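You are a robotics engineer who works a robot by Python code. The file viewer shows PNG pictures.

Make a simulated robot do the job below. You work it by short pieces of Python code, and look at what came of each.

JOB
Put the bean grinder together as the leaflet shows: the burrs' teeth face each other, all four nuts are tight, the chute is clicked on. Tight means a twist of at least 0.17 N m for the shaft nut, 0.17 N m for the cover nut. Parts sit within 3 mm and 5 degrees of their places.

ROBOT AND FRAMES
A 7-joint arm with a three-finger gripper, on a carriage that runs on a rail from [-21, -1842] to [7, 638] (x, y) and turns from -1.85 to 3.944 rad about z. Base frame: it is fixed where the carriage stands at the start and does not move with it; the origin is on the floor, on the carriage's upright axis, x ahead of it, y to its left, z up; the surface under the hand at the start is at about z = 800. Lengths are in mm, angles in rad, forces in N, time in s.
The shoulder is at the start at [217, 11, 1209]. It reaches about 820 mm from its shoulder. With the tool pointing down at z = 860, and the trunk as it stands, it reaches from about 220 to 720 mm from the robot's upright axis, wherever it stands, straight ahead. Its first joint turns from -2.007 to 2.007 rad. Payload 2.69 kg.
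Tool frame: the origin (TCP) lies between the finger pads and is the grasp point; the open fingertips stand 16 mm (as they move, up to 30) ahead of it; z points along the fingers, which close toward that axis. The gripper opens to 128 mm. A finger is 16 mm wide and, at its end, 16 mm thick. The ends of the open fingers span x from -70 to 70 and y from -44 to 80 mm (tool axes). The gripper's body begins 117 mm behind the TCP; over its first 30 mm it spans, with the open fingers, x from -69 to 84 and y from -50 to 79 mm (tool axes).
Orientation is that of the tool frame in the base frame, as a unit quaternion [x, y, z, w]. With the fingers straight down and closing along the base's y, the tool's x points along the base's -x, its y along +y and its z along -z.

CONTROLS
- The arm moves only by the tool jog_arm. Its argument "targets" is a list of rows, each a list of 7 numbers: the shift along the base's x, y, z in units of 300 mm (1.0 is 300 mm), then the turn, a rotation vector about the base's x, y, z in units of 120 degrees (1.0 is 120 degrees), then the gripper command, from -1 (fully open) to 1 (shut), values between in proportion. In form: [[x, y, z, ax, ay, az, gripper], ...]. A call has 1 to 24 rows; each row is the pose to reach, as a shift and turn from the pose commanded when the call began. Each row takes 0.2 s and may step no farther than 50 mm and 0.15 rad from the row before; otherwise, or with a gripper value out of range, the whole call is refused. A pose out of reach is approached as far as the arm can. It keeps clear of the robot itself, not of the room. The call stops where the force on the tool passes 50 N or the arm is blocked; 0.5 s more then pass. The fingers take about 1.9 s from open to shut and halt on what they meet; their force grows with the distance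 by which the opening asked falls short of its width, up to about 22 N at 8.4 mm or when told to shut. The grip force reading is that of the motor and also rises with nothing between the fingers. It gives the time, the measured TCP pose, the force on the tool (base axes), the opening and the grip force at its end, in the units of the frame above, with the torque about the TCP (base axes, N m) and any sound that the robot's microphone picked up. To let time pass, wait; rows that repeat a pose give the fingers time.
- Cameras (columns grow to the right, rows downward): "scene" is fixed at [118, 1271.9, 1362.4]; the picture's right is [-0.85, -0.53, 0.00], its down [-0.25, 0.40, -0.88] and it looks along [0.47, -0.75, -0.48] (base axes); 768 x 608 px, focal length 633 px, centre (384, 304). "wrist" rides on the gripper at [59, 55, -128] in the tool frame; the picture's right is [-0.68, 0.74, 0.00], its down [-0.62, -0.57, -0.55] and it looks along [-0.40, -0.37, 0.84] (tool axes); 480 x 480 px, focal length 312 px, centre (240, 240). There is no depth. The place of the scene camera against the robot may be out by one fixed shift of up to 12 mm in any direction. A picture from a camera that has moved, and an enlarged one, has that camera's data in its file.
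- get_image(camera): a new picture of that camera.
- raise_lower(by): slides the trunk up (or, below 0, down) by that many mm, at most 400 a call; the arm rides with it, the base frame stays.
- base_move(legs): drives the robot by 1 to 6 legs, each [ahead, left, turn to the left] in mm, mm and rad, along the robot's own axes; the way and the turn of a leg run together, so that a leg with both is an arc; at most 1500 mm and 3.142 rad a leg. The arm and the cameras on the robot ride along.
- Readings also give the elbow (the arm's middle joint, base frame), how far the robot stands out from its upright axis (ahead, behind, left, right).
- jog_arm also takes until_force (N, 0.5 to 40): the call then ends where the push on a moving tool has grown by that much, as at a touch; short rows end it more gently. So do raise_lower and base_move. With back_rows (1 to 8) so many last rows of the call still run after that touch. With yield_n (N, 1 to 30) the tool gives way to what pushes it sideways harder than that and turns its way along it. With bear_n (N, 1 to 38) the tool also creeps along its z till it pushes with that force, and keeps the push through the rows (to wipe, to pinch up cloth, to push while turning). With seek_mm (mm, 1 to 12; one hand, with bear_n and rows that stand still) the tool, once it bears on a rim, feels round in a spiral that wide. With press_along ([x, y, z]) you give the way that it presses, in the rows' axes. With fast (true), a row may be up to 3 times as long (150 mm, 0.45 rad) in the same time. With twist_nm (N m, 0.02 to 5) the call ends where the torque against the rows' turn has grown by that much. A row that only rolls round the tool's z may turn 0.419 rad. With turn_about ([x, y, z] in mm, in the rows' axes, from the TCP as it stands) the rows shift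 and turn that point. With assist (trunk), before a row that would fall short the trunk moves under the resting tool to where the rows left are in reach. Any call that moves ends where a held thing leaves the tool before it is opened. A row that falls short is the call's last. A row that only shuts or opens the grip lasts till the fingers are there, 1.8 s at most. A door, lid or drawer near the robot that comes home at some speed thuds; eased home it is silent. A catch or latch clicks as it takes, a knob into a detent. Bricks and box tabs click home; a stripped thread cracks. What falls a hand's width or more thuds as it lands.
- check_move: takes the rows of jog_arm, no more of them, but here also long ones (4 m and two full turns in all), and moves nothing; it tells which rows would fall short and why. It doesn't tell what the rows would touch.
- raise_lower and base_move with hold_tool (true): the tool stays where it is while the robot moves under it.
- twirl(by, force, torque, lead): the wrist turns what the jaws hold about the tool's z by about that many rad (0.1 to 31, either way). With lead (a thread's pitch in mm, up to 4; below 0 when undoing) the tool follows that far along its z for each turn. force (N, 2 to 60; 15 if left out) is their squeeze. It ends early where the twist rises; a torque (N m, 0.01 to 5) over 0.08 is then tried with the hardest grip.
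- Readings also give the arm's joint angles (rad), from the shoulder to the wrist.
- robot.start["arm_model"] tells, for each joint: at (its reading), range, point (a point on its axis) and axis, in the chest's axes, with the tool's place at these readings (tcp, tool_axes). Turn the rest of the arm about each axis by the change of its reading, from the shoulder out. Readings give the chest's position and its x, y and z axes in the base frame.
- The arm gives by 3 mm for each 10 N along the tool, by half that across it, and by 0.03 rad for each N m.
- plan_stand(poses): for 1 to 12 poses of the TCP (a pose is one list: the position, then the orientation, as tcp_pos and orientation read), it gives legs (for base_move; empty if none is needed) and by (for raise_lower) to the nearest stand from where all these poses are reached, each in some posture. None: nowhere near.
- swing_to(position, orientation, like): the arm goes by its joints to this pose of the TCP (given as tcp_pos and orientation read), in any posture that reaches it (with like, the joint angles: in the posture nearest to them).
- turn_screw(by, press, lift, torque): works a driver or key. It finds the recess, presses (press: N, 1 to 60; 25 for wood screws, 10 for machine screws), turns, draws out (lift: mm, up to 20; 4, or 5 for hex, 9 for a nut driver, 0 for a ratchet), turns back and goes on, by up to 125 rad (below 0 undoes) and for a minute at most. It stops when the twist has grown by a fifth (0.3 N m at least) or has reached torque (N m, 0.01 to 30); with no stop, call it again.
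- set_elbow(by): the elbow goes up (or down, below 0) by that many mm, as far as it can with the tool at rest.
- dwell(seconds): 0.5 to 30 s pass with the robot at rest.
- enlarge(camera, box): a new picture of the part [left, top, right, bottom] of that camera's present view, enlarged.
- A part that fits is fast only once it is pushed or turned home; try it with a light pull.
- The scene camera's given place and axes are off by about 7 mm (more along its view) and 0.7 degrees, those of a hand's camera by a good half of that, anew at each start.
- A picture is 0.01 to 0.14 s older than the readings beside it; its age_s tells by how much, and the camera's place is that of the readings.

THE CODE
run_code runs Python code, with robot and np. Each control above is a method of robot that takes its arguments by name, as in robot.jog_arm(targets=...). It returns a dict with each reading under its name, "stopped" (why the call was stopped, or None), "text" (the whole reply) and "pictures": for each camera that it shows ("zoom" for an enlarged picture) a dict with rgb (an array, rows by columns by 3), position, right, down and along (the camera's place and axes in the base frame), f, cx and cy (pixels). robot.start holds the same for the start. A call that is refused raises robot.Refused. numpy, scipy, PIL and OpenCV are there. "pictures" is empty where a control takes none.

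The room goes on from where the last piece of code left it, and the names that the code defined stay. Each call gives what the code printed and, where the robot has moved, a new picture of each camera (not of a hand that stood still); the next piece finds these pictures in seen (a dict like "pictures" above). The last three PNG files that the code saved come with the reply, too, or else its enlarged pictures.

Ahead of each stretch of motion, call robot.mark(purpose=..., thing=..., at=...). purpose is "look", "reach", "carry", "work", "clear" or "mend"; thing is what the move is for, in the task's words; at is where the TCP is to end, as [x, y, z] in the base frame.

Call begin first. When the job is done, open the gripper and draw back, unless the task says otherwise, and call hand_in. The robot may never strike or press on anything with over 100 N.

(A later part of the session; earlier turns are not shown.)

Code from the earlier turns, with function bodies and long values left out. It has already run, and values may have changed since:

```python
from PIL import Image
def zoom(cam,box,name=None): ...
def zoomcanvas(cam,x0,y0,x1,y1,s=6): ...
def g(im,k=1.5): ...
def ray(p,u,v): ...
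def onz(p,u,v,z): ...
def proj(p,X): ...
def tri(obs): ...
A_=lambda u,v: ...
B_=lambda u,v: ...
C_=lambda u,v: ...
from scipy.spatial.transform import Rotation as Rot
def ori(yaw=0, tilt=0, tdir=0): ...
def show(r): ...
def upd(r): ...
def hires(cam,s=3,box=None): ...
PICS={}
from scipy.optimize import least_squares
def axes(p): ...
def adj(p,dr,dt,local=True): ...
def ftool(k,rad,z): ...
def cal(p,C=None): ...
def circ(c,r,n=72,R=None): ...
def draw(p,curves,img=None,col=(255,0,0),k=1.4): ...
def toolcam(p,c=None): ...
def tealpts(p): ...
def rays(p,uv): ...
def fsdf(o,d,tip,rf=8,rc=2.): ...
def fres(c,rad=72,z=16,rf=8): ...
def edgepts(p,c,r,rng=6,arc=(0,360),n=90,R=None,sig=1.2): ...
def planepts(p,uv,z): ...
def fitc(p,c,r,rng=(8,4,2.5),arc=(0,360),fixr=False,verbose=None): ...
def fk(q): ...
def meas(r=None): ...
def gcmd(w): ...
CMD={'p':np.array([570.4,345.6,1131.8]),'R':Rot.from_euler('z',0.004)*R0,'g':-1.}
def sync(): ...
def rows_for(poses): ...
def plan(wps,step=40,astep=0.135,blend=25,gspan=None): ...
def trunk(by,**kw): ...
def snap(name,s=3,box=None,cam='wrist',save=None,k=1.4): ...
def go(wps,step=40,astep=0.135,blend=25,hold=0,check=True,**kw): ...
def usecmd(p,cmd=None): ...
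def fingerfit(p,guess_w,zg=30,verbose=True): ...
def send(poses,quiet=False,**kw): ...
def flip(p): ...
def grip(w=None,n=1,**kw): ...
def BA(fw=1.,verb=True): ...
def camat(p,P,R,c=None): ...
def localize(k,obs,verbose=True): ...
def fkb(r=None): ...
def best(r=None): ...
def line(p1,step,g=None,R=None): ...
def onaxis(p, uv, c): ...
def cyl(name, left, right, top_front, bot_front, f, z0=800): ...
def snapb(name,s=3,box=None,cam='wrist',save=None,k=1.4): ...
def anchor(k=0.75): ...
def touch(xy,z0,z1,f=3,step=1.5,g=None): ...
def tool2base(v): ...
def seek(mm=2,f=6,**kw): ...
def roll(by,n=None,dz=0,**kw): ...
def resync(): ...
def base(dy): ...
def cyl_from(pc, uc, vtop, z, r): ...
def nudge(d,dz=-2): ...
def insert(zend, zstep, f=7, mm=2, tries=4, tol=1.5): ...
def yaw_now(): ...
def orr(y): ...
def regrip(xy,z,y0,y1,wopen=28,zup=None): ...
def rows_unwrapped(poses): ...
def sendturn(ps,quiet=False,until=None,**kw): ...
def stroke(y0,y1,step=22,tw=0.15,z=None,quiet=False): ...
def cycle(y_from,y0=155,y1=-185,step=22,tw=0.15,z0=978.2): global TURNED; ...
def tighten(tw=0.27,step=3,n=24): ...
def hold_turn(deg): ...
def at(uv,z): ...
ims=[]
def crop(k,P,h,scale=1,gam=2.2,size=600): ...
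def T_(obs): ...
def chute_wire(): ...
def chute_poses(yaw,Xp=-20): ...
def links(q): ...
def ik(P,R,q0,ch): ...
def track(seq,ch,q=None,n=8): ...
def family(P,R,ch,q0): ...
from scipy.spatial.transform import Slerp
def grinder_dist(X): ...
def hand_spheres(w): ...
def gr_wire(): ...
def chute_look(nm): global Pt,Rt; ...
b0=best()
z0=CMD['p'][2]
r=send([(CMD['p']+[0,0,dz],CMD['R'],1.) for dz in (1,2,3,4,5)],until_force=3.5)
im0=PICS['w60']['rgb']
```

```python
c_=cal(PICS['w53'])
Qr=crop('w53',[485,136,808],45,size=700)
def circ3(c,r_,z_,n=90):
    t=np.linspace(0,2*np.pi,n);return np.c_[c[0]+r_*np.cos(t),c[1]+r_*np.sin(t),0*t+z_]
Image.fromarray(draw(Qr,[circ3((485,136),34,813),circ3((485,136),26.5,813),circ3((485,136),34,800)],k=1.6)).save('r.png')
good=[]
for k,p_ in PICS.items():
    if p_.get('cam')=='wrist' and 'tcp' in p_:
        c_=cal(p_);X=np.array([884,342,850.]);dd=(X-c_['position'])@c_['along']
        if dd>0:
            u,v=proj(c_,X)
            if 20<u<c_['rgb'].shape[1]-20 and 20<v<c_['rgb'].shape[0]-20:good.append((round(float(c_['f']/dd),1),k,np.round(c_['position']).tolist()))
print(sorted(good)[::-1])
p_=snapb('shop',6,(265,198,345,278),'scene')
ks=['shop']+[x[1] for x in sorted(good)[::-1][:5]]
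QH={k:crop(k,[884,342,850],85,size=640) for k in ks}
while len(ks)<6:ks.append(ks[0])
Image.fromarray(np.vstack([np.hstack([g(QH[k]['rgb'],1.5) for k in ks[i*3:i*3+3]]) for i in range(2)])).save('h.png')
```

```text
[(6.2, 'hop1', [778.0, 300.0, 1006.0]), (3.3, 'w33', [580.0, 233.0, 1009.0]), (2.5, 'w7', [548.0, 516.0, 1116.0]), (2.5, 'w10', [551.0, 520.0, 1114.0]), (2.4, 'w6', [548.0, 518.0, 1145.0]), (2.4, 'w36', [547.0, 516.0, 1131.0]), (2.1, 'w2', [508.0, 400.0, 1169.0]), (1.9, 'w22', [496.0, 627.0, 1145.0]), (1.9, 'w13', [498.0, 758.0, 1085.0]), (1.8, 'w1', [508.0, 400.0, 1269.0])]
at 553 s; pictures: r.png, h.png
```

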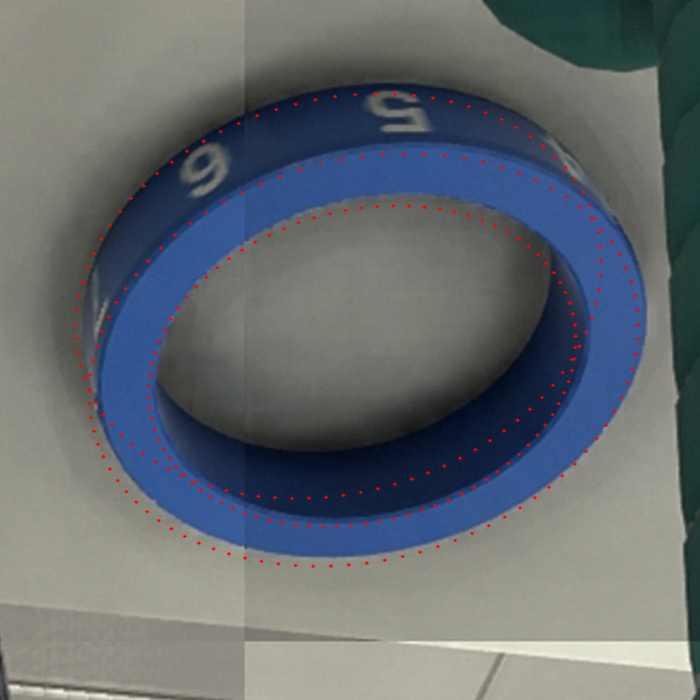

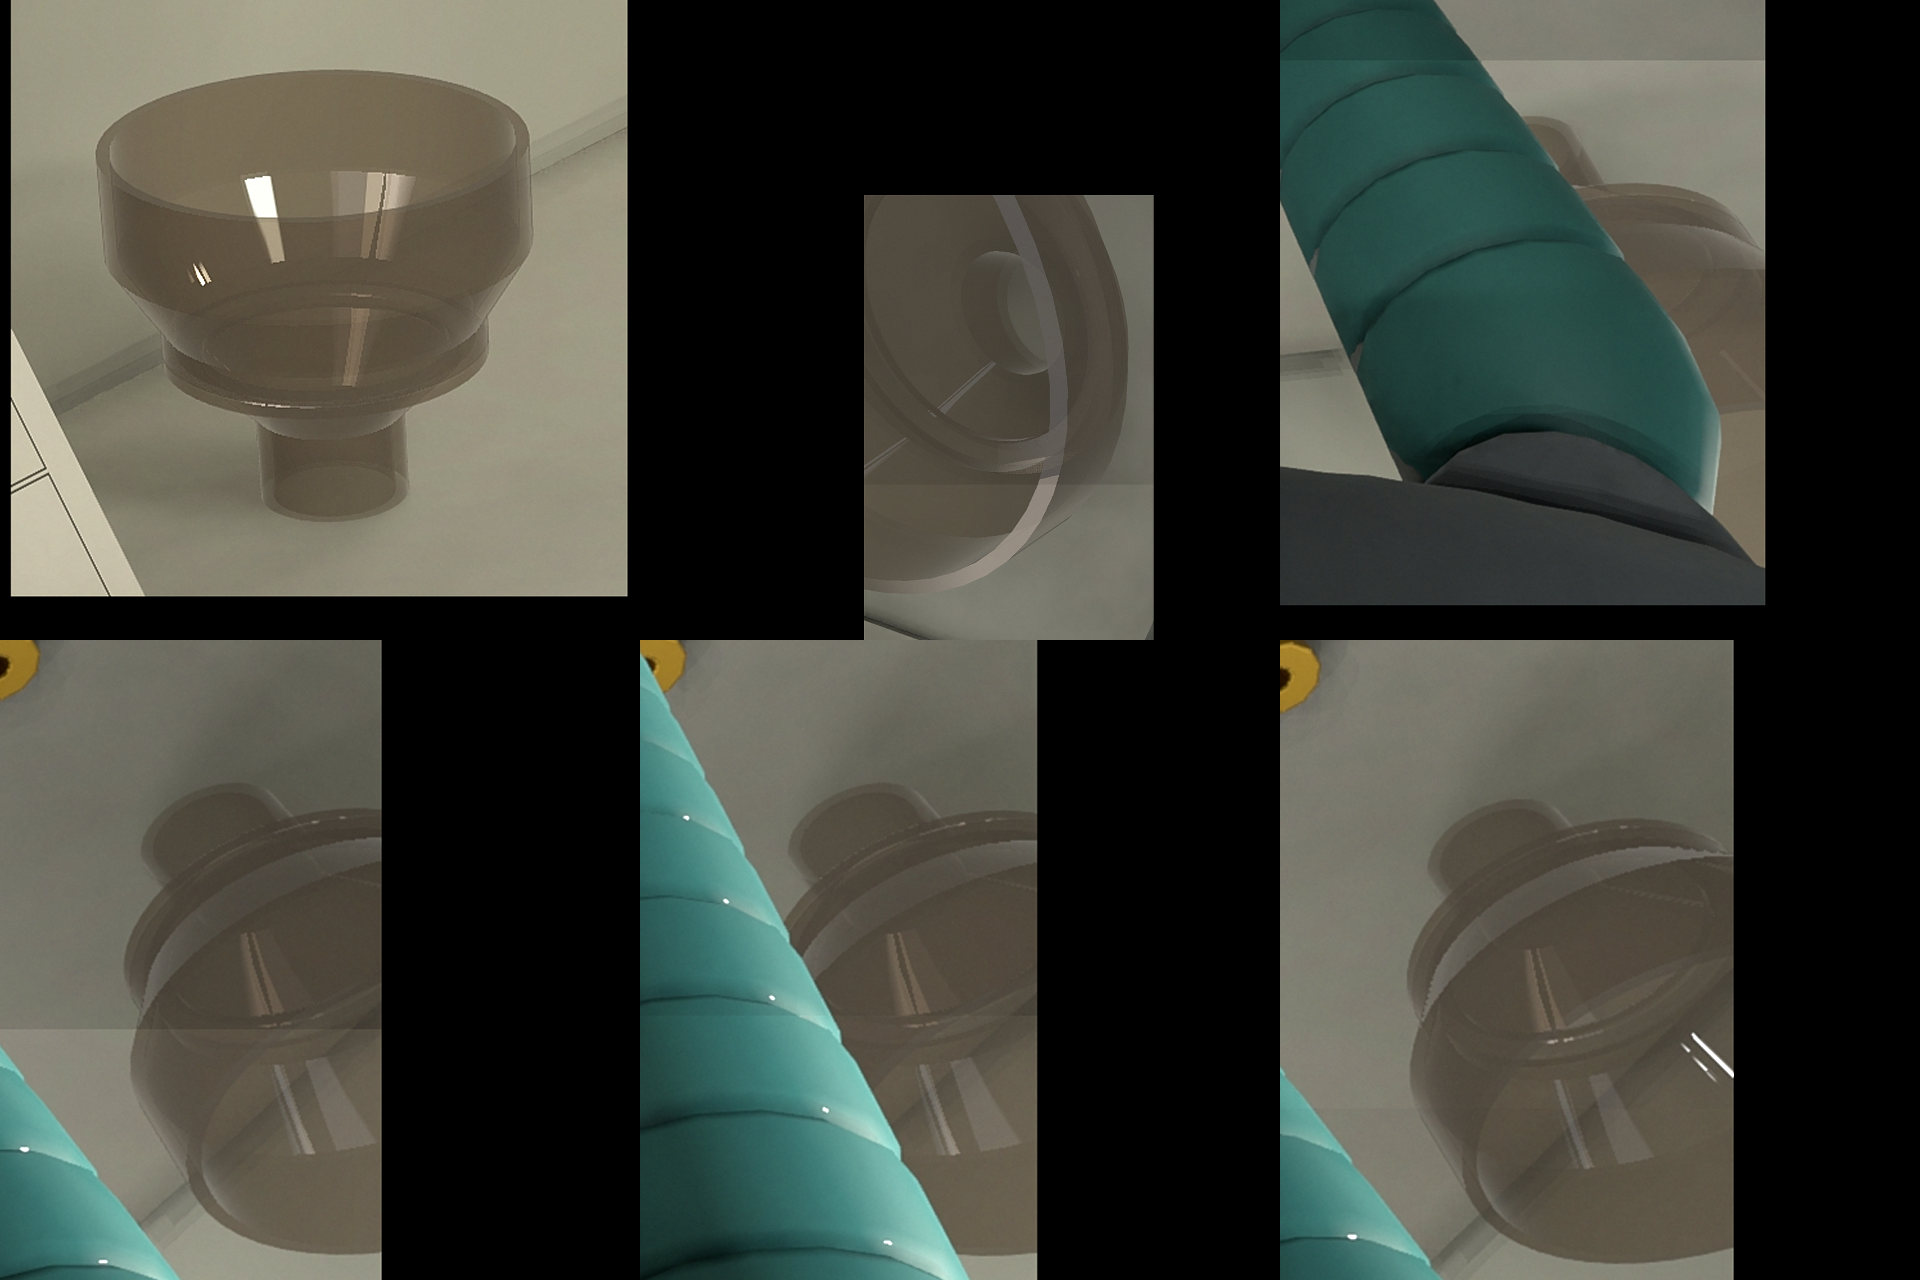

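```python
c_=cal(PICS['w53'])
RNG,rr=fitc(c_,[486.5,135,813],34,rng=(10,5,3),arc=(100,330),verbose='ring outer');fitc(c_,RNG,26.5,rng=(6,4,2.5),verbose='ring inner')
# hopper stem foot
for k,uv in [('shop',[(262,492),(409,487),(335,521),(290,514),(385,510)]),('w7',[(141,206),(160,166),(233,142),(268,152),(148,230)]),('w6',[(148,222),(170,180),(240,159),(275,170),(154,246)])]:
    P=planepts(QH[k],np.array(uv,float),800.)
    s_=least_squares(lambda x:np.hypot(P[:,0]-x[0],P[:,1]-x[1])-x[2],[884,342,20]);print(k,s_.x,s_.fun)
    s_=least_squares(lambda x:np.hypot(P[:,0]-x[0],P[:,1]-x[1])-20,[884,342]);print(k,s_.x,s_.fun)
def resid(x):
    out=[]
    for k,uv in [('shop',[(96,155),(529,135),(330,70),(330,220),(160,96),(480,92),(160,203),(480,186)]),('w7',[(186,515),(215,572),(290,608),(350,613)]),('w6',[(182,520),(215,582),(290,617),(370,623),(440,612)]),('hop1',[(427,400),(410,495),(350,565),(270,594),(405,270),(380,205)])]:
        P=planepts(QH[k],np.array(uv,float),x[2]);out+=list(np.hypot(P[:,0]-x[0],P[:,1]-x[1])-x[3])
    return np.array(out)
s_=least_squares(resid,[884,342,900,55],loss='soft_l1');print(s_.x,s_.fun)
```

```text
ring outer [486.69 135.37 813.  ] dia 68.00 n 90 mad 0.07
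ring inner [486.6  135.17 813.  ] dia 53.39 n 90 mad 0.13
shop [883.51 340.12  19.7 ] [ 0.24 -0.07  0.59 -0.63 -0.13]
shop [883.73 339.84] [-0.07 -0.36  0.64 -0.65 -0.17]
w7 [879.58 342.67  19.16] [-0.65  0.64 -0.46  0.2   0.27]
w7 [880.67 342.24] [-0.82  0.94 -0.57 -0.6  -0.53]
w6 [882.54 339.18  19.05] [-0.51  0.62 -0.55  0.27  0.18]
w6 [883.74 338.64] [-0.7   0.98 -0.66 -0.62 -0.68]
[884.68 340.23 899.35  56.16] [-0.48  0.51 -0.84  0.51  0.06 -0.19 -0.79  0.18  1.31 -1.49 -2.25 -2.61  0.93  0.66  1.77  3.02  3.09 -0.57 -0.24 -0.21  2.1  -0.87 -0.98]
at 553 s; pictures: none, as the robot has not moved
```

```python
HOP=np.array([883.7,339.8])
q_=crop('shop',[884,342,850],70,size=1000)
def rz(u,v):
    # silhouette point -> radius and height on the plane through the axis
    d=ray(q_,u,v);nn=np.array([*(HOP-q_['position'][:2]),0]);nn/=np.linalg.norm(nn)
    t=((np.array([*HOP,0])-q_['position'])@nn)/(d@nn);X=q_['position']+t*d;return np.round([np.linalg.norm(X[:2]-HOP),X[2]-800],1)
PROF=[(19.5,0),(19.5,22),(43,42),(43,50),(56,70),(56,99),(53,99)]
Image.fromarray(draw(q_,[circ3(HOP,r_,800+z_,120) for r_,z_ in PROF],k=1.5)).save('h.png')
Image.fromarray(np.hstack([g(i,1.5) for i in ims[1:4]])).save('l.png')
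```

```text
at 553 s; pictures: h.png
```

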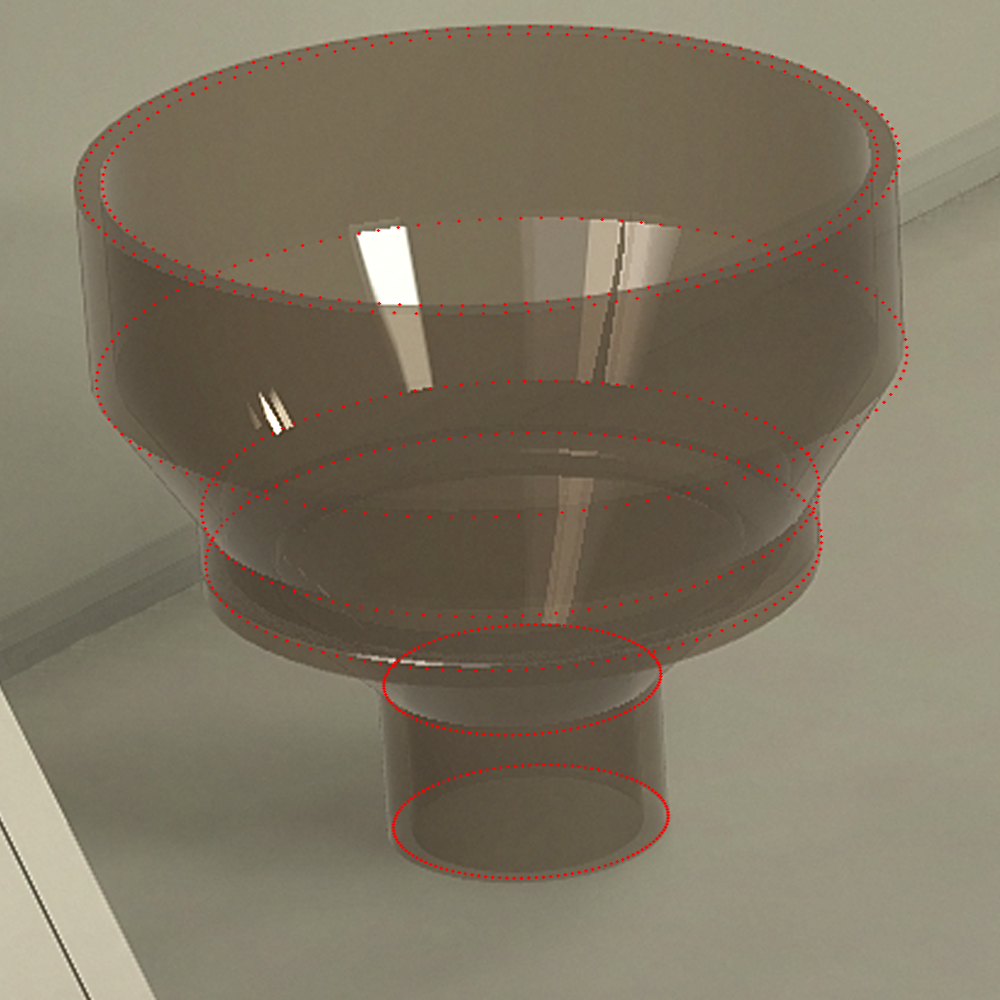

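```python
for k,p_ in PICS.items():
    if 'r' in p_ and p_['r'].get('grip_width',0)>90:print(k,p_['cam'],p_['r']['grip_width'],p_['r']['tcp_pos'],p_['rgb'].shape)
print(robot.start['tcp_pos'],robot.start['grip_width'],robot.start['pictures'].keys())
Image.fromarray(np.hstack([g(i,1.5) for i in ims[1:4]])).save('leaf.png')
p_=PICS['s0'];print(p_['rgb'].shape)
q_=crop('s0',np.array(robot.start['tcp_pos'])+[0,0,55],110,size=900)
Image.fromarray(g(q_['rgb'],1.6)).save('open.png')
```

```text
w2 wrist 128.2 [571.0, 345.8, 1032.3] (1440, 1440, 3)
w23 wrist 103.4 [672.1, 618.1, 873.4] (1440, 1440, 3)
w53 wrist 93.8 [555.5, 223.6, 867.1] (1440, 1440, 3)
[566.4, -7.1, 1133.4] 128.2 dict_keys(['scene', 'wrist'])
(2040, 2304, 3)
at 553 s; pictures: open.png
```

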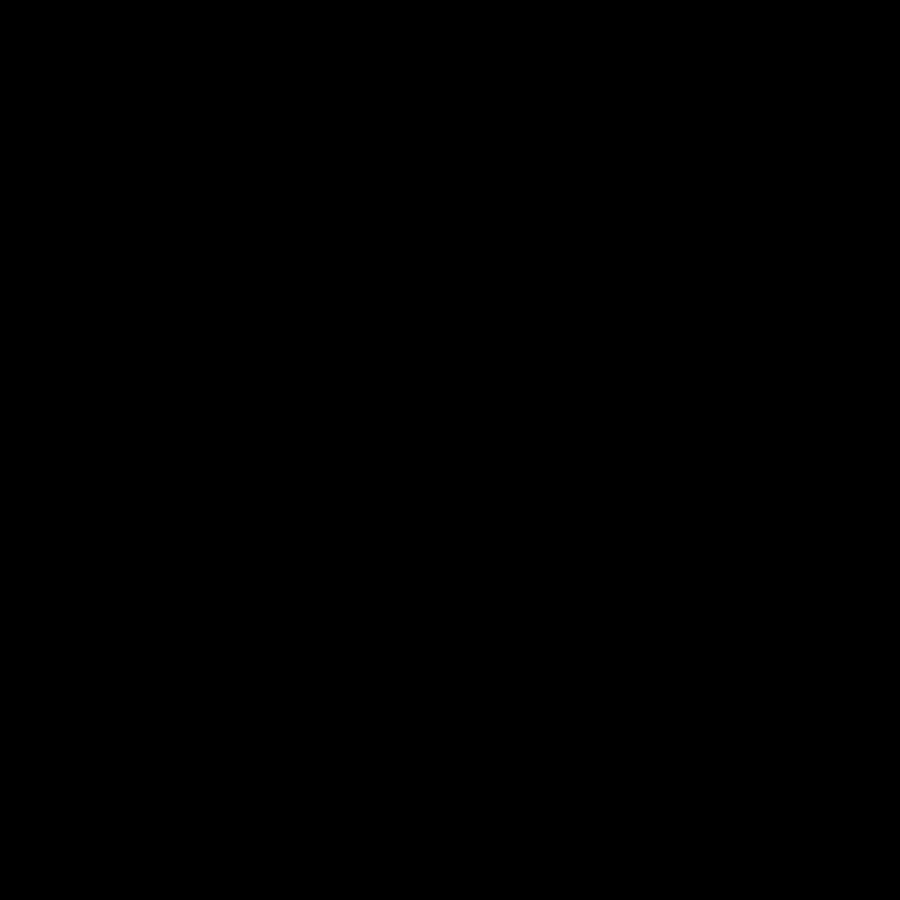

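View /workdir/runs/start0/leaf.png

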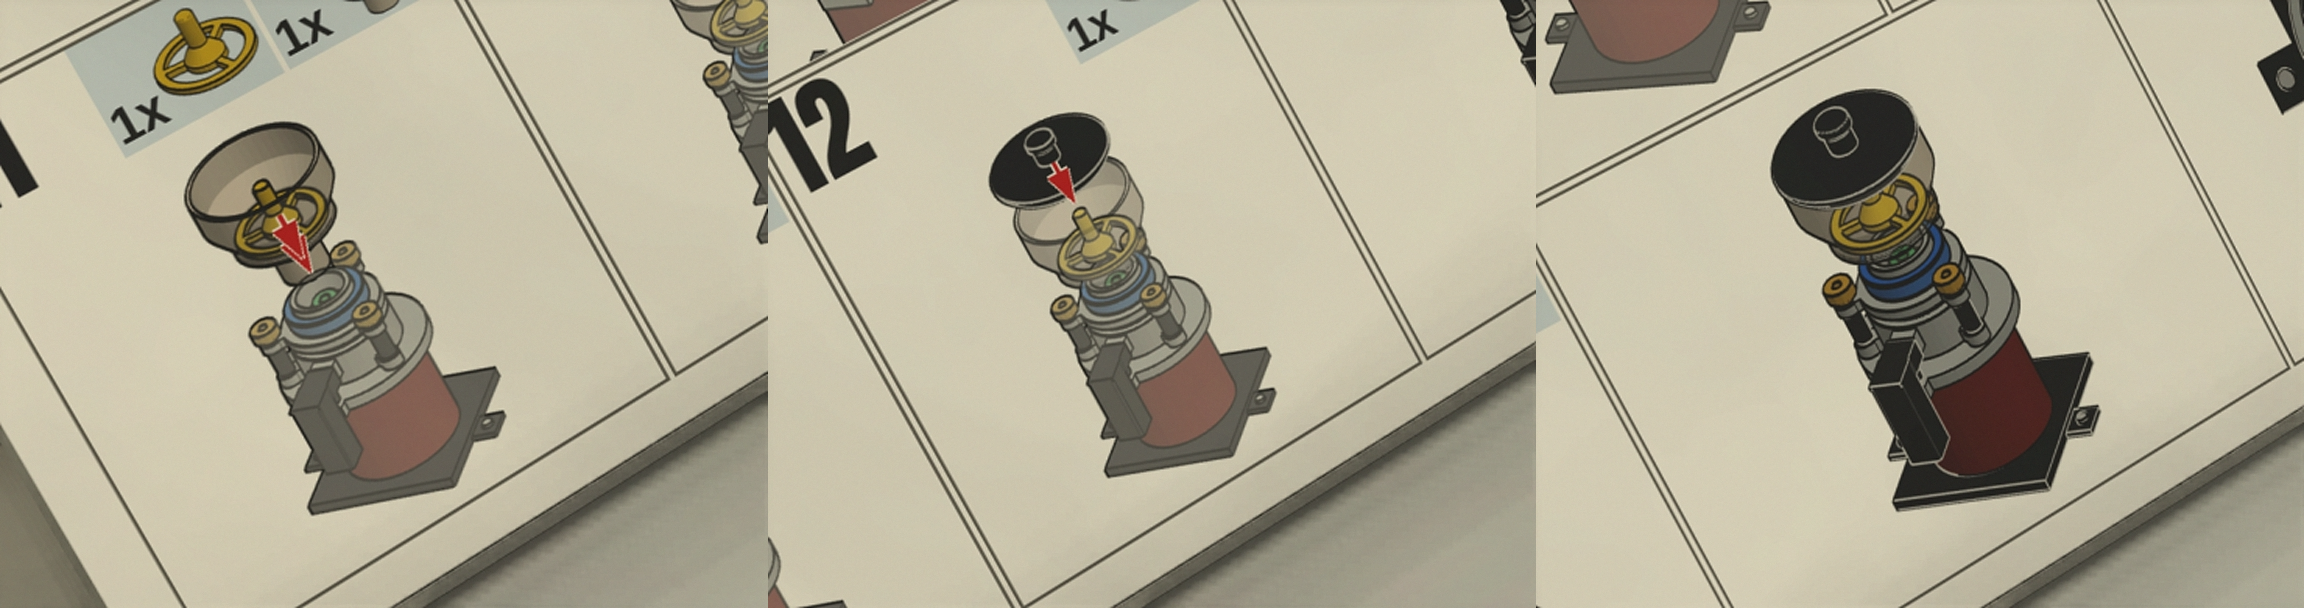

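```python
_gd0=grinder_dist
def grinder_dist(X,chute=True):
    X=np.atleast_2d(X);d=_gd0(X)
    if chute:d=np.minimum(d,np.linalg.norm(np.maximum(0,np.abs(X-[490.3,440.4,892.3])-[12.7,12.6,32.8]),axis=1))
    return d
RNG=np.array([486.6,135.3]);Rr=ori(-150)
P0=CMD['p'].copy();sl=Slerp([0,1],Rot.concatenate([CMD['R'],Rr]))
wps=[(P0+[-22,8,0],CMD['R'],gcmd(92)),(P0+[-48,8,3],CMD['R'],gcmd(92)),([412,420,930],sl(0.18),gcmd(90)),([420,320,950],sl(0.6),gcmd(88)),([480,160,905],sl(0.98),gcmd(86)),([*RNG,858],Rr,gcmd(86))]
g0=CMD['g'];CMD['g']=gcmd(92)
ps=plan(wps,step=34,astep=0.115,blend=14);print(len(ps));CMD['g']=g0
HS=hand_spheres(92)
print([(np.round(P_).tolist(),int((grinder_dist(P_+R_.apply(HS[:,:3]))-HS[:,3]).min())) for P_,R_,g_ in ps])
print(robot.check_move(targets=[[float(x) for x in row] for row in rows_for(ps[-24:])])['text'])
```

```text
18
[([447.0, 465.0, 893.0], 5), ([422.0, 462.0, 899.0], 18), ([417.0, 445.0, 912.0], 18), ([413.0, 427.0, 925.0], 21), ([413.0, 410.0, 932.0], 19), ([414.0, 393.0, 935.0], 13), ([415.0, 377.0, 939.0], 11), ([417.0, 360.0, 942.0], 10), ([418.0, 344.0, 945.0], 12), ([419.0, 327.0, 949.0], 24), ([426.0, 303.0, 945.0], 42), ([437.0, 274.0, 937.0], 61), ([448.0, 245.0, 929.0], 73), ([459.0, 216.0, 921.0], 94), ([470.0, 187.0, 913.0], 121), ([480.0, 160.0, 901.0], 148), ([484.0, 144.0, 875.0], 163), ([487.0, 135.0, 858.0], 171)]
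every row is in reach
at 553 s; pictures: scene, wrist
```

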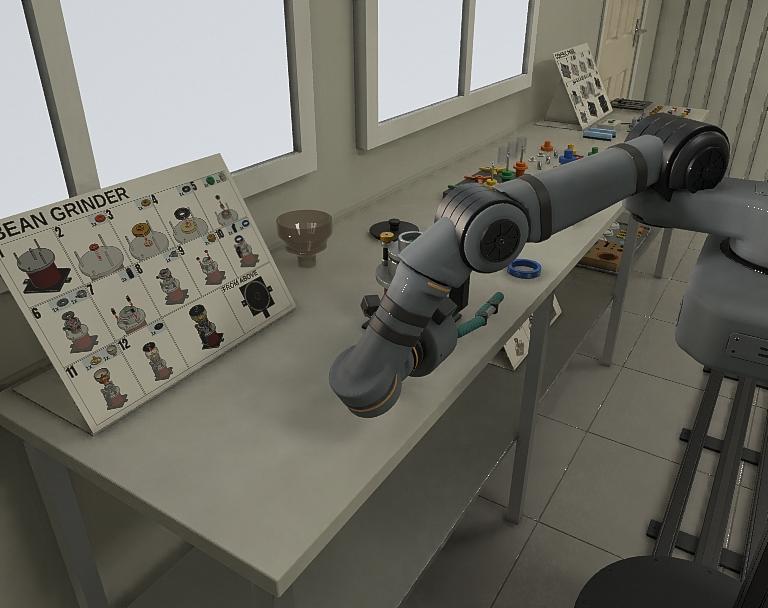

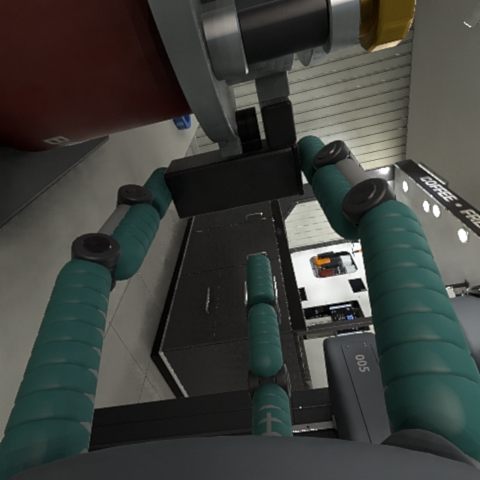

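```python
robot.mark(purpose='clear',thing='chute',at=[420,466,895])
r=grip(96,quiet=True);print(r['grip_width'],r['wrist_force'])
wps=[(P0+[-25,8,0],CMD['R'],None),(P0+[-54,9,4],CMD['R'],None),([405,430,955],sl(0.18),gcmd(92)),([412,330,980],sl(0.6),gcmd(88)),([480,160,915],sl(0.98),gcmd(86)),([*RNG,856],Rr,gcmd(86))]
ps=plan(wps,step=32,astep=0.115,blend=12)
ps=[(P0+[-8,3,0],CMD['R'],CMD['g'])]+ps
HS=hand_spheres(96)
cl=[int((grinder_dist(P_+R_.apply(HS[:,:3]))-HS[:,3]).min()) for P_,R_,g_ in ps];print(len(ps),cl)
t_=robot.check_move(targets=[[float(x) for x in row] for row in rows_for(ps[-24:])])['text'];print(t_)
if 'every row is in reach' in t_ and min(cl[3:])>17:
    robot.mark(purpose='reach',thing='blue ring',at=[486.6,135.3,831])
    r=send(ps)
    p_=snapb('w62',4,(120,90,360,330),'wrist');c_=cal(p_)
    fitc(c_,[*RNG,813],34,rng=(12,6,3),verbose='ring outer');fitc(c_,[*RNG,813],26.7,rng=(12,6,3),verbose='ring inner')
    Image.fromarray(g(robot.enlarge(camera='scene',box=[355,215,485,320])['pictures']['zoom']['rgb'],1.5)).save('sc62.png')
```

```text
95.7 [-0.7, 0.2, -0.2]
20 [7, 7, 22, 23, 27, 28, 23, 20, 25, 33, 45, 54, 64, 69, 84, 105, 131, 152, 163, 169]
every row is in reach
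t 557.8 tcp [484.9, 138.2, 854.6] q [0.967, 0.254, -0.002, -0.005] F [-0.2, -0.6, 0.3] T [0.0, -0.01, -0.02] w 86.1 gf 0.0 stop None
    joint angles: [1.691, -1.489, 0.941, 1.391, -0.244, 0.955, 2.182] | joints allow a turn about the tool's z of: [0.873, -5.061] | best [485.01 137.1  854.96] cmd [486.6 135.3 856. ]
ring outer [486.11 136.04 813.  ] dia 67.80 n 87 mad 0.05
ring inner [486.1  135.99 813.  ] dia 53.02 n 73 mad 0.03
at 558 s; pictures: scene, wrist, sc62.png
```

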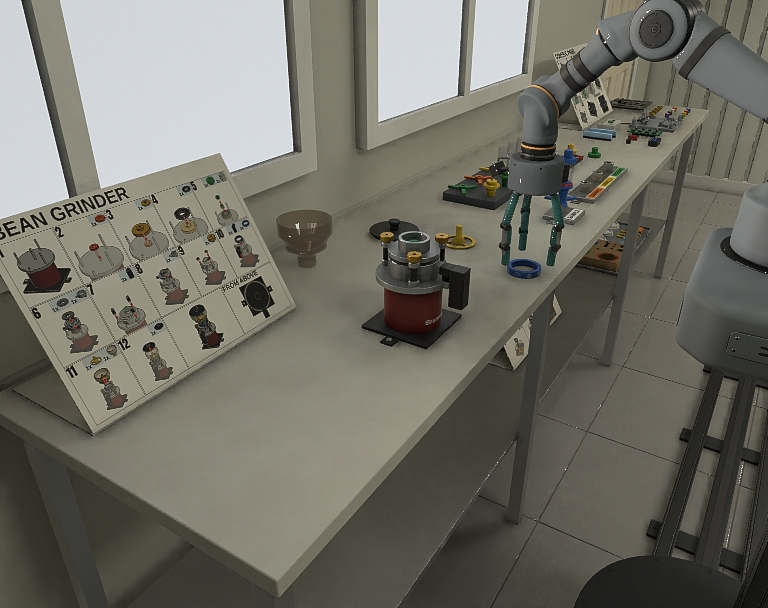

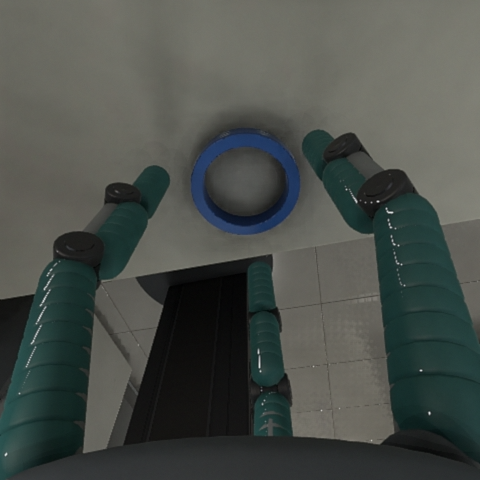

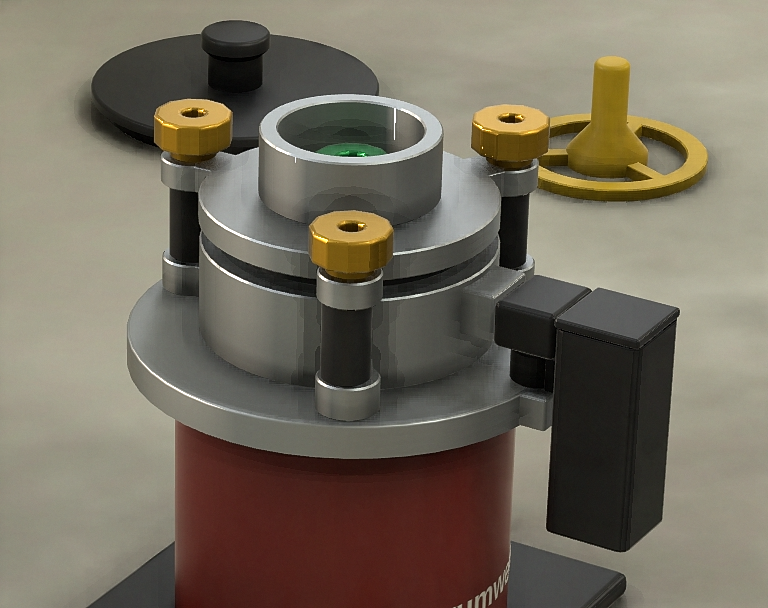

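```python
r=send(line([487.2,134.8,831.8],9,g=gcmd(80)),quiet=True);print(best(),r['wrist_force'],r['stopped'])
r=grip(None,quiet=True);print(best(),r['wrist_force'],r['grip_width'])
Rt=Rot.concatenate([meas()[1],fkb()[1]]).mean();Pt=best();print((Rt*Rr.inv()).as_rotvec(degrees=True))
p_=snapb('w63',4,(120,90,360,330),'wrist');c_=cal(p_)
c1,_=fitc(c_,[486.1,136,813],34,rng=(12,6,3),verbose='ring outer');c2,_=fitc(c_,[486.1,136,813],26.6,rng=(12,6,3),verbose='ring inner')
RING_t=Rt.inv().apply(c2-Pt);print(RING_t)
```

```text
[486.5  135.15 832.27] [-0.2, -0.5, 0.5] None
[486.   135.27 832.19] [-0.2, 0.4, -0.4] 67.1
[ 0.48  0.4  -0.62]
ring outer [485.35 135.95 813.  ] dia 68.06 n 78 mad 0.05
ring inner [485.33 135.91 813.  ] dia 53.27 n 75 mad 0.03
[-0.23 -0.68 19.19]
at 560 s; pictures: scene, wrist, 1115_zoom.png, 1116_zoom.png, 1117_zoom.png
```

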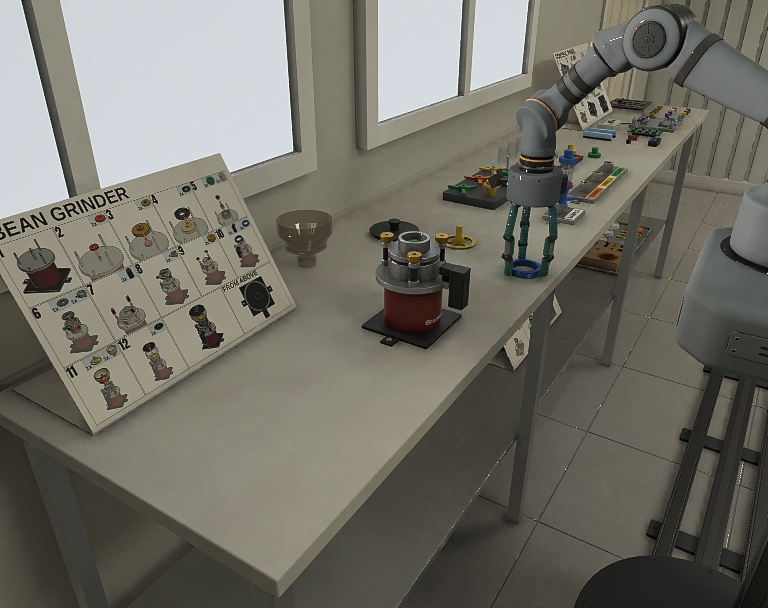

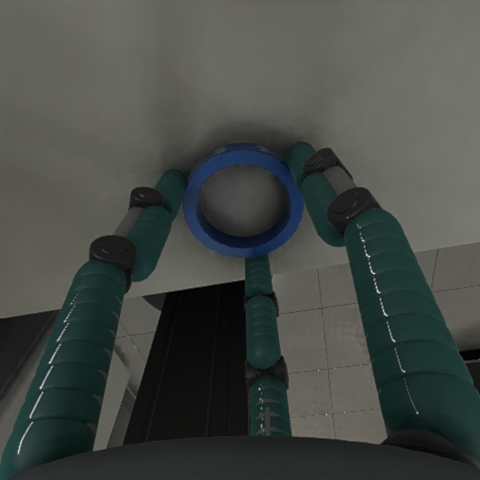

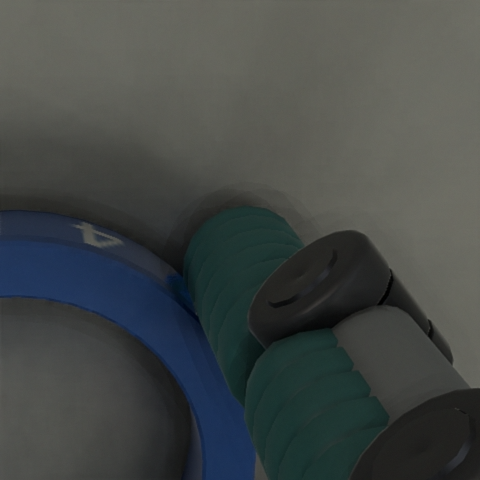

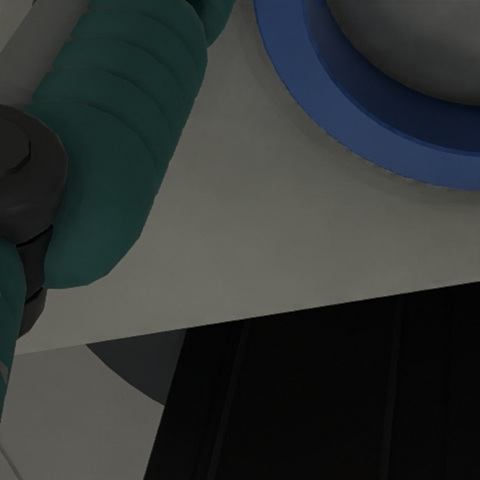

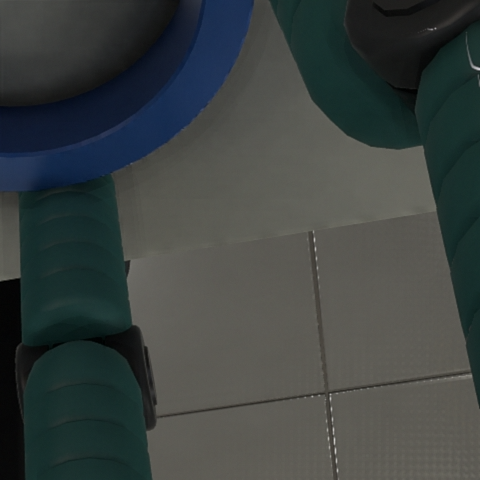

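```python
robot.mark(purpose='carry',thing='blue ring',at=[575.5,439.3,974])
r=send(line(CMD['p']+[0,0,14],7),quiet=True);print(r['grip_width'])
if r['grip_width']>65:
    r=go([([492,160,915],None,None),([555,330,1018],None,None),([575.5,436,1016],None,None),([575.5,439.0,1000],None,None)],step=38,blend=22)
def ring_look(nm):
    global Rt,Pt
    Rt=Rot.concatenate([meas()[1],fkb()[1]]).mean();Pt=best();print('tool',Pt,(Rt*Rr.inv()).as_rotvec(degrees=True))
    p_=snapb('w'+nm,4,(120,90,360,330),'wrist');c_=cal(p_)
    rc=Pt+Rt.apply([0,0,18.5]);c2,_=fitc(c_,rc,26.6,rng=(10,5,3),verbose='ring inner')
    n1,_=fitc(c_,[575.5,439.3,960.5],20.65,rng=(14,7,3),verbose='neck inner');n2,_=fitc(c_,[*n1[:2],960.5],25.65,rng=(6,3),arc=(260,440),verbose='neck outer')
    print('ring foot',c2+Rt.apply([0,0,13]),'need',n1-(c2+Rt.apply([0,0,13])))
    Image.fromarray(draw(c_,[circ3(c2,26.6,c2[2]),circ3(n1,20.65,960.5),circ3(n1,25.65,960.5)],k=1.5)).save('ring%s.png'%nm)
ring_look('64')
```

```text
67.1
t 563.5 tcp [576.1, 438.5, 1000.1] q [0.967, 0.253, -0.002, -0.005] F [0.1, 1.1, -0.2] T [-0.02, 0.02, 0.02] w 67.1 gf 21.5 stop None
    joint angles: [0.981, -1.388, 0.794, 1.033, -0.454, 1.569, 2.587] | joints allow a turn about the tool's z of: [0.524, -5.585] | best [ 576.38  436.95 1000.49] cmd [ 575.5  439.  1000. ]
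tool [ 576.38  436.95 1000.49] [ 0.45  0.34 -0.69]
ring inner [576.12 437.45 981.99] dia 53.01 n 82 mad 0.03
neck inner [574.54 439.16 960.5 ] dia 41.86 n 69 mad 0.10
neck outer [571.87 439.63 960.5 ] dia 52.61 n 24 mad 0.18
ring foot [576.05 437.55 968.99] need [-1.51  1.61 -8.49]
at 564 s; pictures: scene, wrist, ring64.png
```

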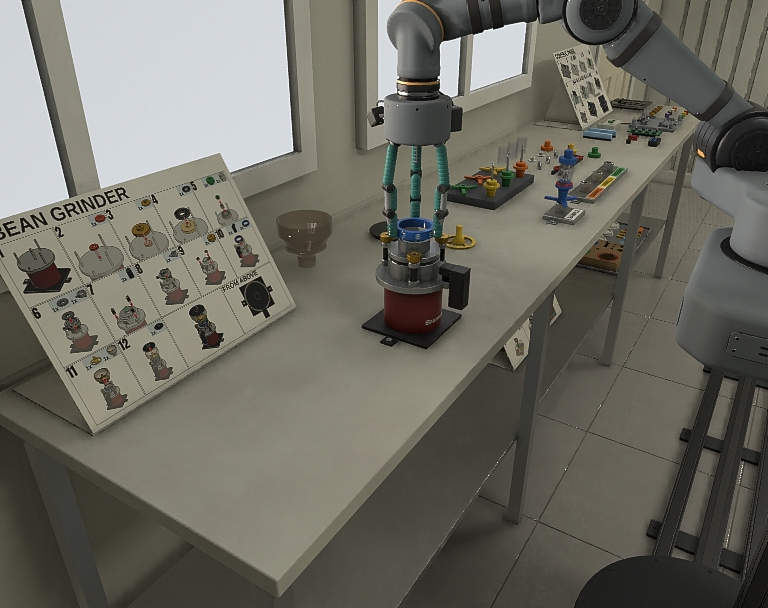

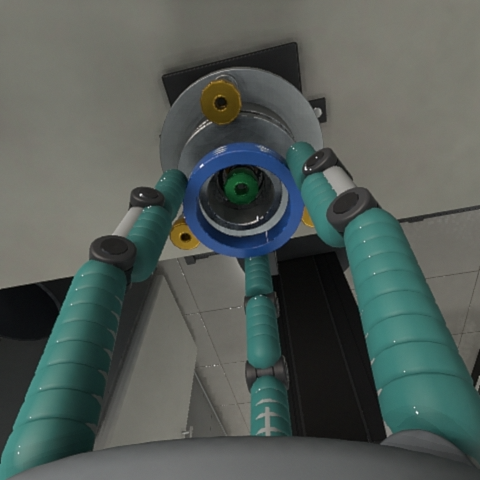

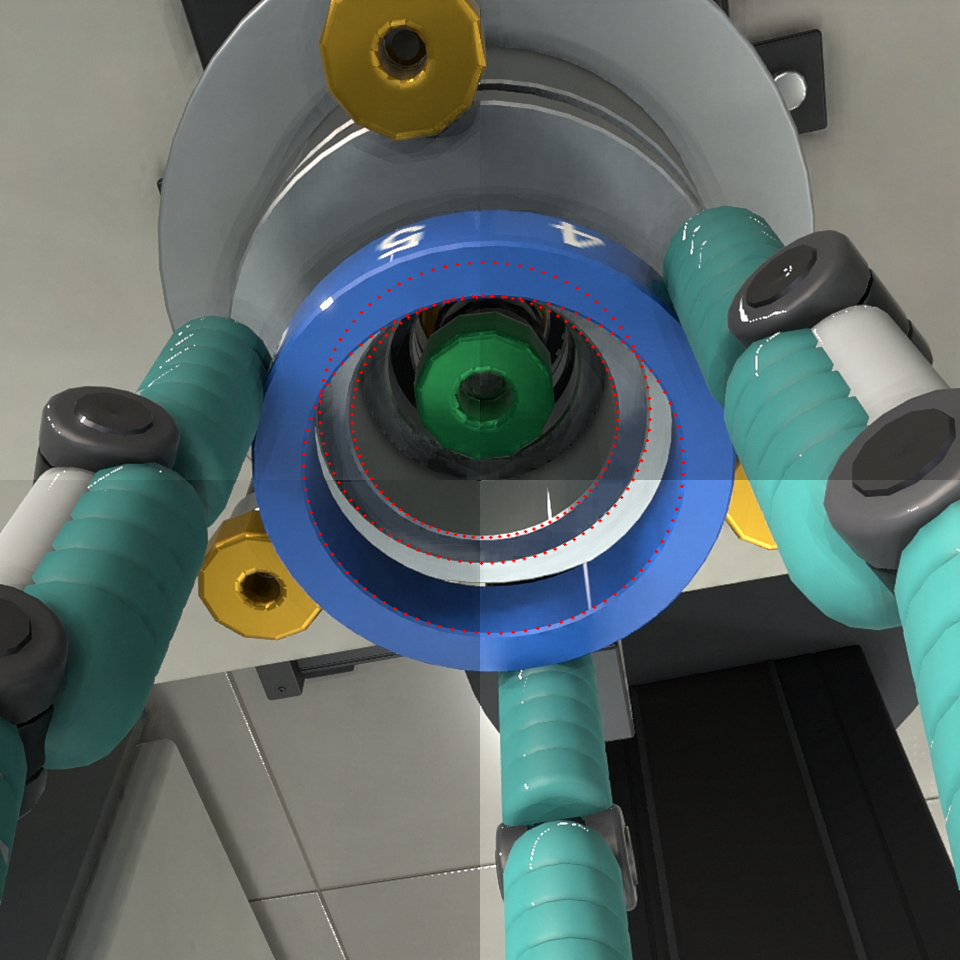

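```python
def side_look(nm,curves,P=(575.5,439.3,965),h=45,box=(385,205,445,265)):
    snapb('s'+nm,6,box,'scene');A=crop('s'+nm,list(P),h,size=900)
    Image.fromarray(np.hstack([g(A['rgb'],1.5),draw(A,curves,k=1.5)])).save('side%s.png'%nm);return A
rf=Pt+Rt.apply([0,0,31.5])
A=side_look('64',[circ3(rf,34,rf[2]),circ3(rf,34,rf[2]+13),circ3((575.5,439.3),25.65,960.5),circ3((575.5,439.3),25.65,941.7)])
c_=cal(PICS['w64'])
fitc(c_,[575.5,439.3,952.5],4.0,rng=(8,4,3),verbose='green hole')
for z_ in (959.5,960.5,961.5):
    fitc(c_,[574.5,439.2,z_],20.65,rng=(8,5,3),arc=(80,260),verbose='neck in')
    fitc(c_,[574.5,439.2,z_],25.65,rng=(8,5,3),arc=(80,260),verbose='neck out')
```

```text
green hole [575.47 439.18 952.5 ] dia 8.87 n 89 mad 0.09
neck in [574.57 439.58 959.5 ] dia 41.67 n 86 mad 0.02
neck out [574.5 439.6 959.5] dia 52.20 n 89 mad 0.04
neck in [575.05 439.47 960.5 ] dia 41.45 n 86 mad 0.02
neck out [574.98 439.48 960.5 ] dia 51.92 n 89 mad 0.04
neck in [575.53 439.35 961.5 ] dia 41.22 n 86 mad 0.02
neck out [575.44 439.36 961.5 ] dia 51.61 n 89 mad 0.04
at 564 s; pictures: side64.png
```

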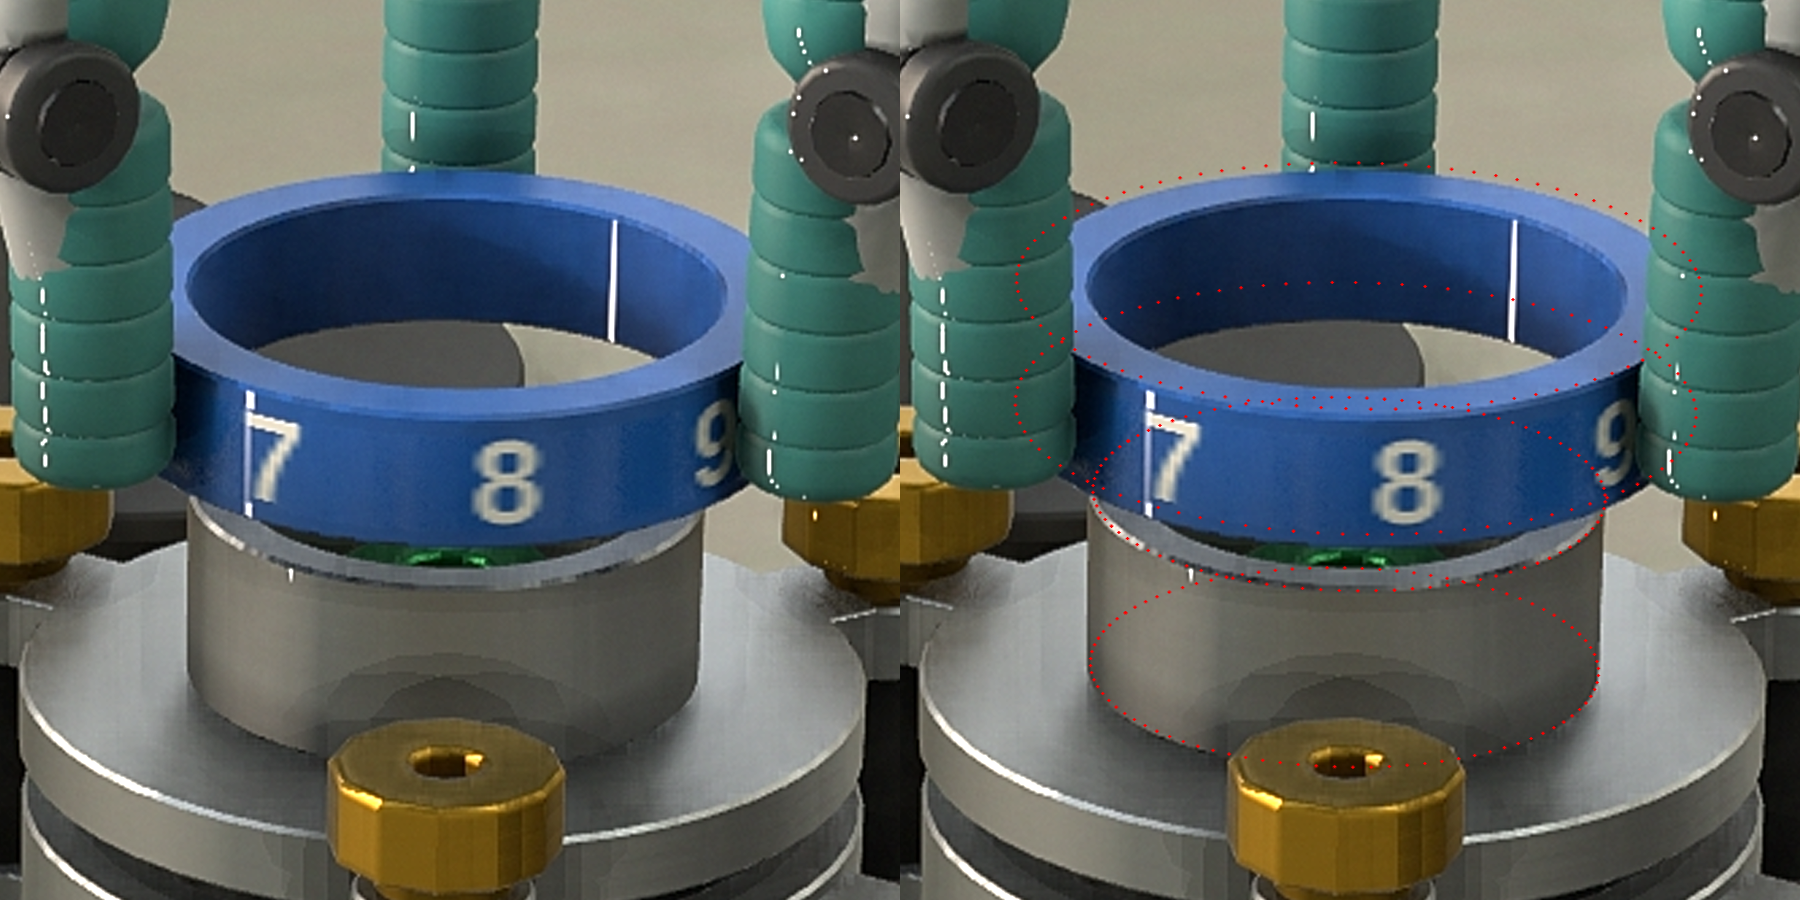

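```python
r=send(line(CMD['p']+[-0.5,1.0,-5],5),quiet=True)
def ring_look(nm):
    global Rt,Pt
    Rt=Rot.concatenate([meas()[1],fkb()[1]]).mean();Pt=best();print('tool',Pt,(Rt*Rr.inv()).as_rotvec(degrees=True))
    p_=snapb('w'+nm,4,(120,90,360,330),'wrist');c_=cal(p_)
    rc=Pt+Rt.apply([0,0,18.8]);c2,_=fitc(c_,rc,26.6,rng=(10,5,3),verbose='ring inner')
    n1,_=fitc(c_,[575.5,439.3,961],20.65,rng=(14,7,3),arc=(80,260),verbose='neck inner')
    print('ring foot',c2+Rt.apply([0,0,13]),'need',n1-(c2+Rt.apply([0,0,13])))
    Image.fromarray(draw(c_,[circ3(c2,26.6,c2[2]),circ3(n1,20.65,961),circ3(n1,25.8,961)],k=1.5)).save('ring%s.png'%nm)
ring_look('65')
```

```text
tool [574.85 438.67 995.54] [ 0.44  0.31 -0.62]
ring inner [574.43 439.2  976.74] dia 53.11 n 83 mad 0.04
neck inner [574.64 439.54 961.  ] dia 41.55 n 83 mad 0.08
ring foot [574.36 439.3  963.75] need [ 0.27  0.24 -2.75]
at 564 s; pictures: scene, wrist, ring65.png
```

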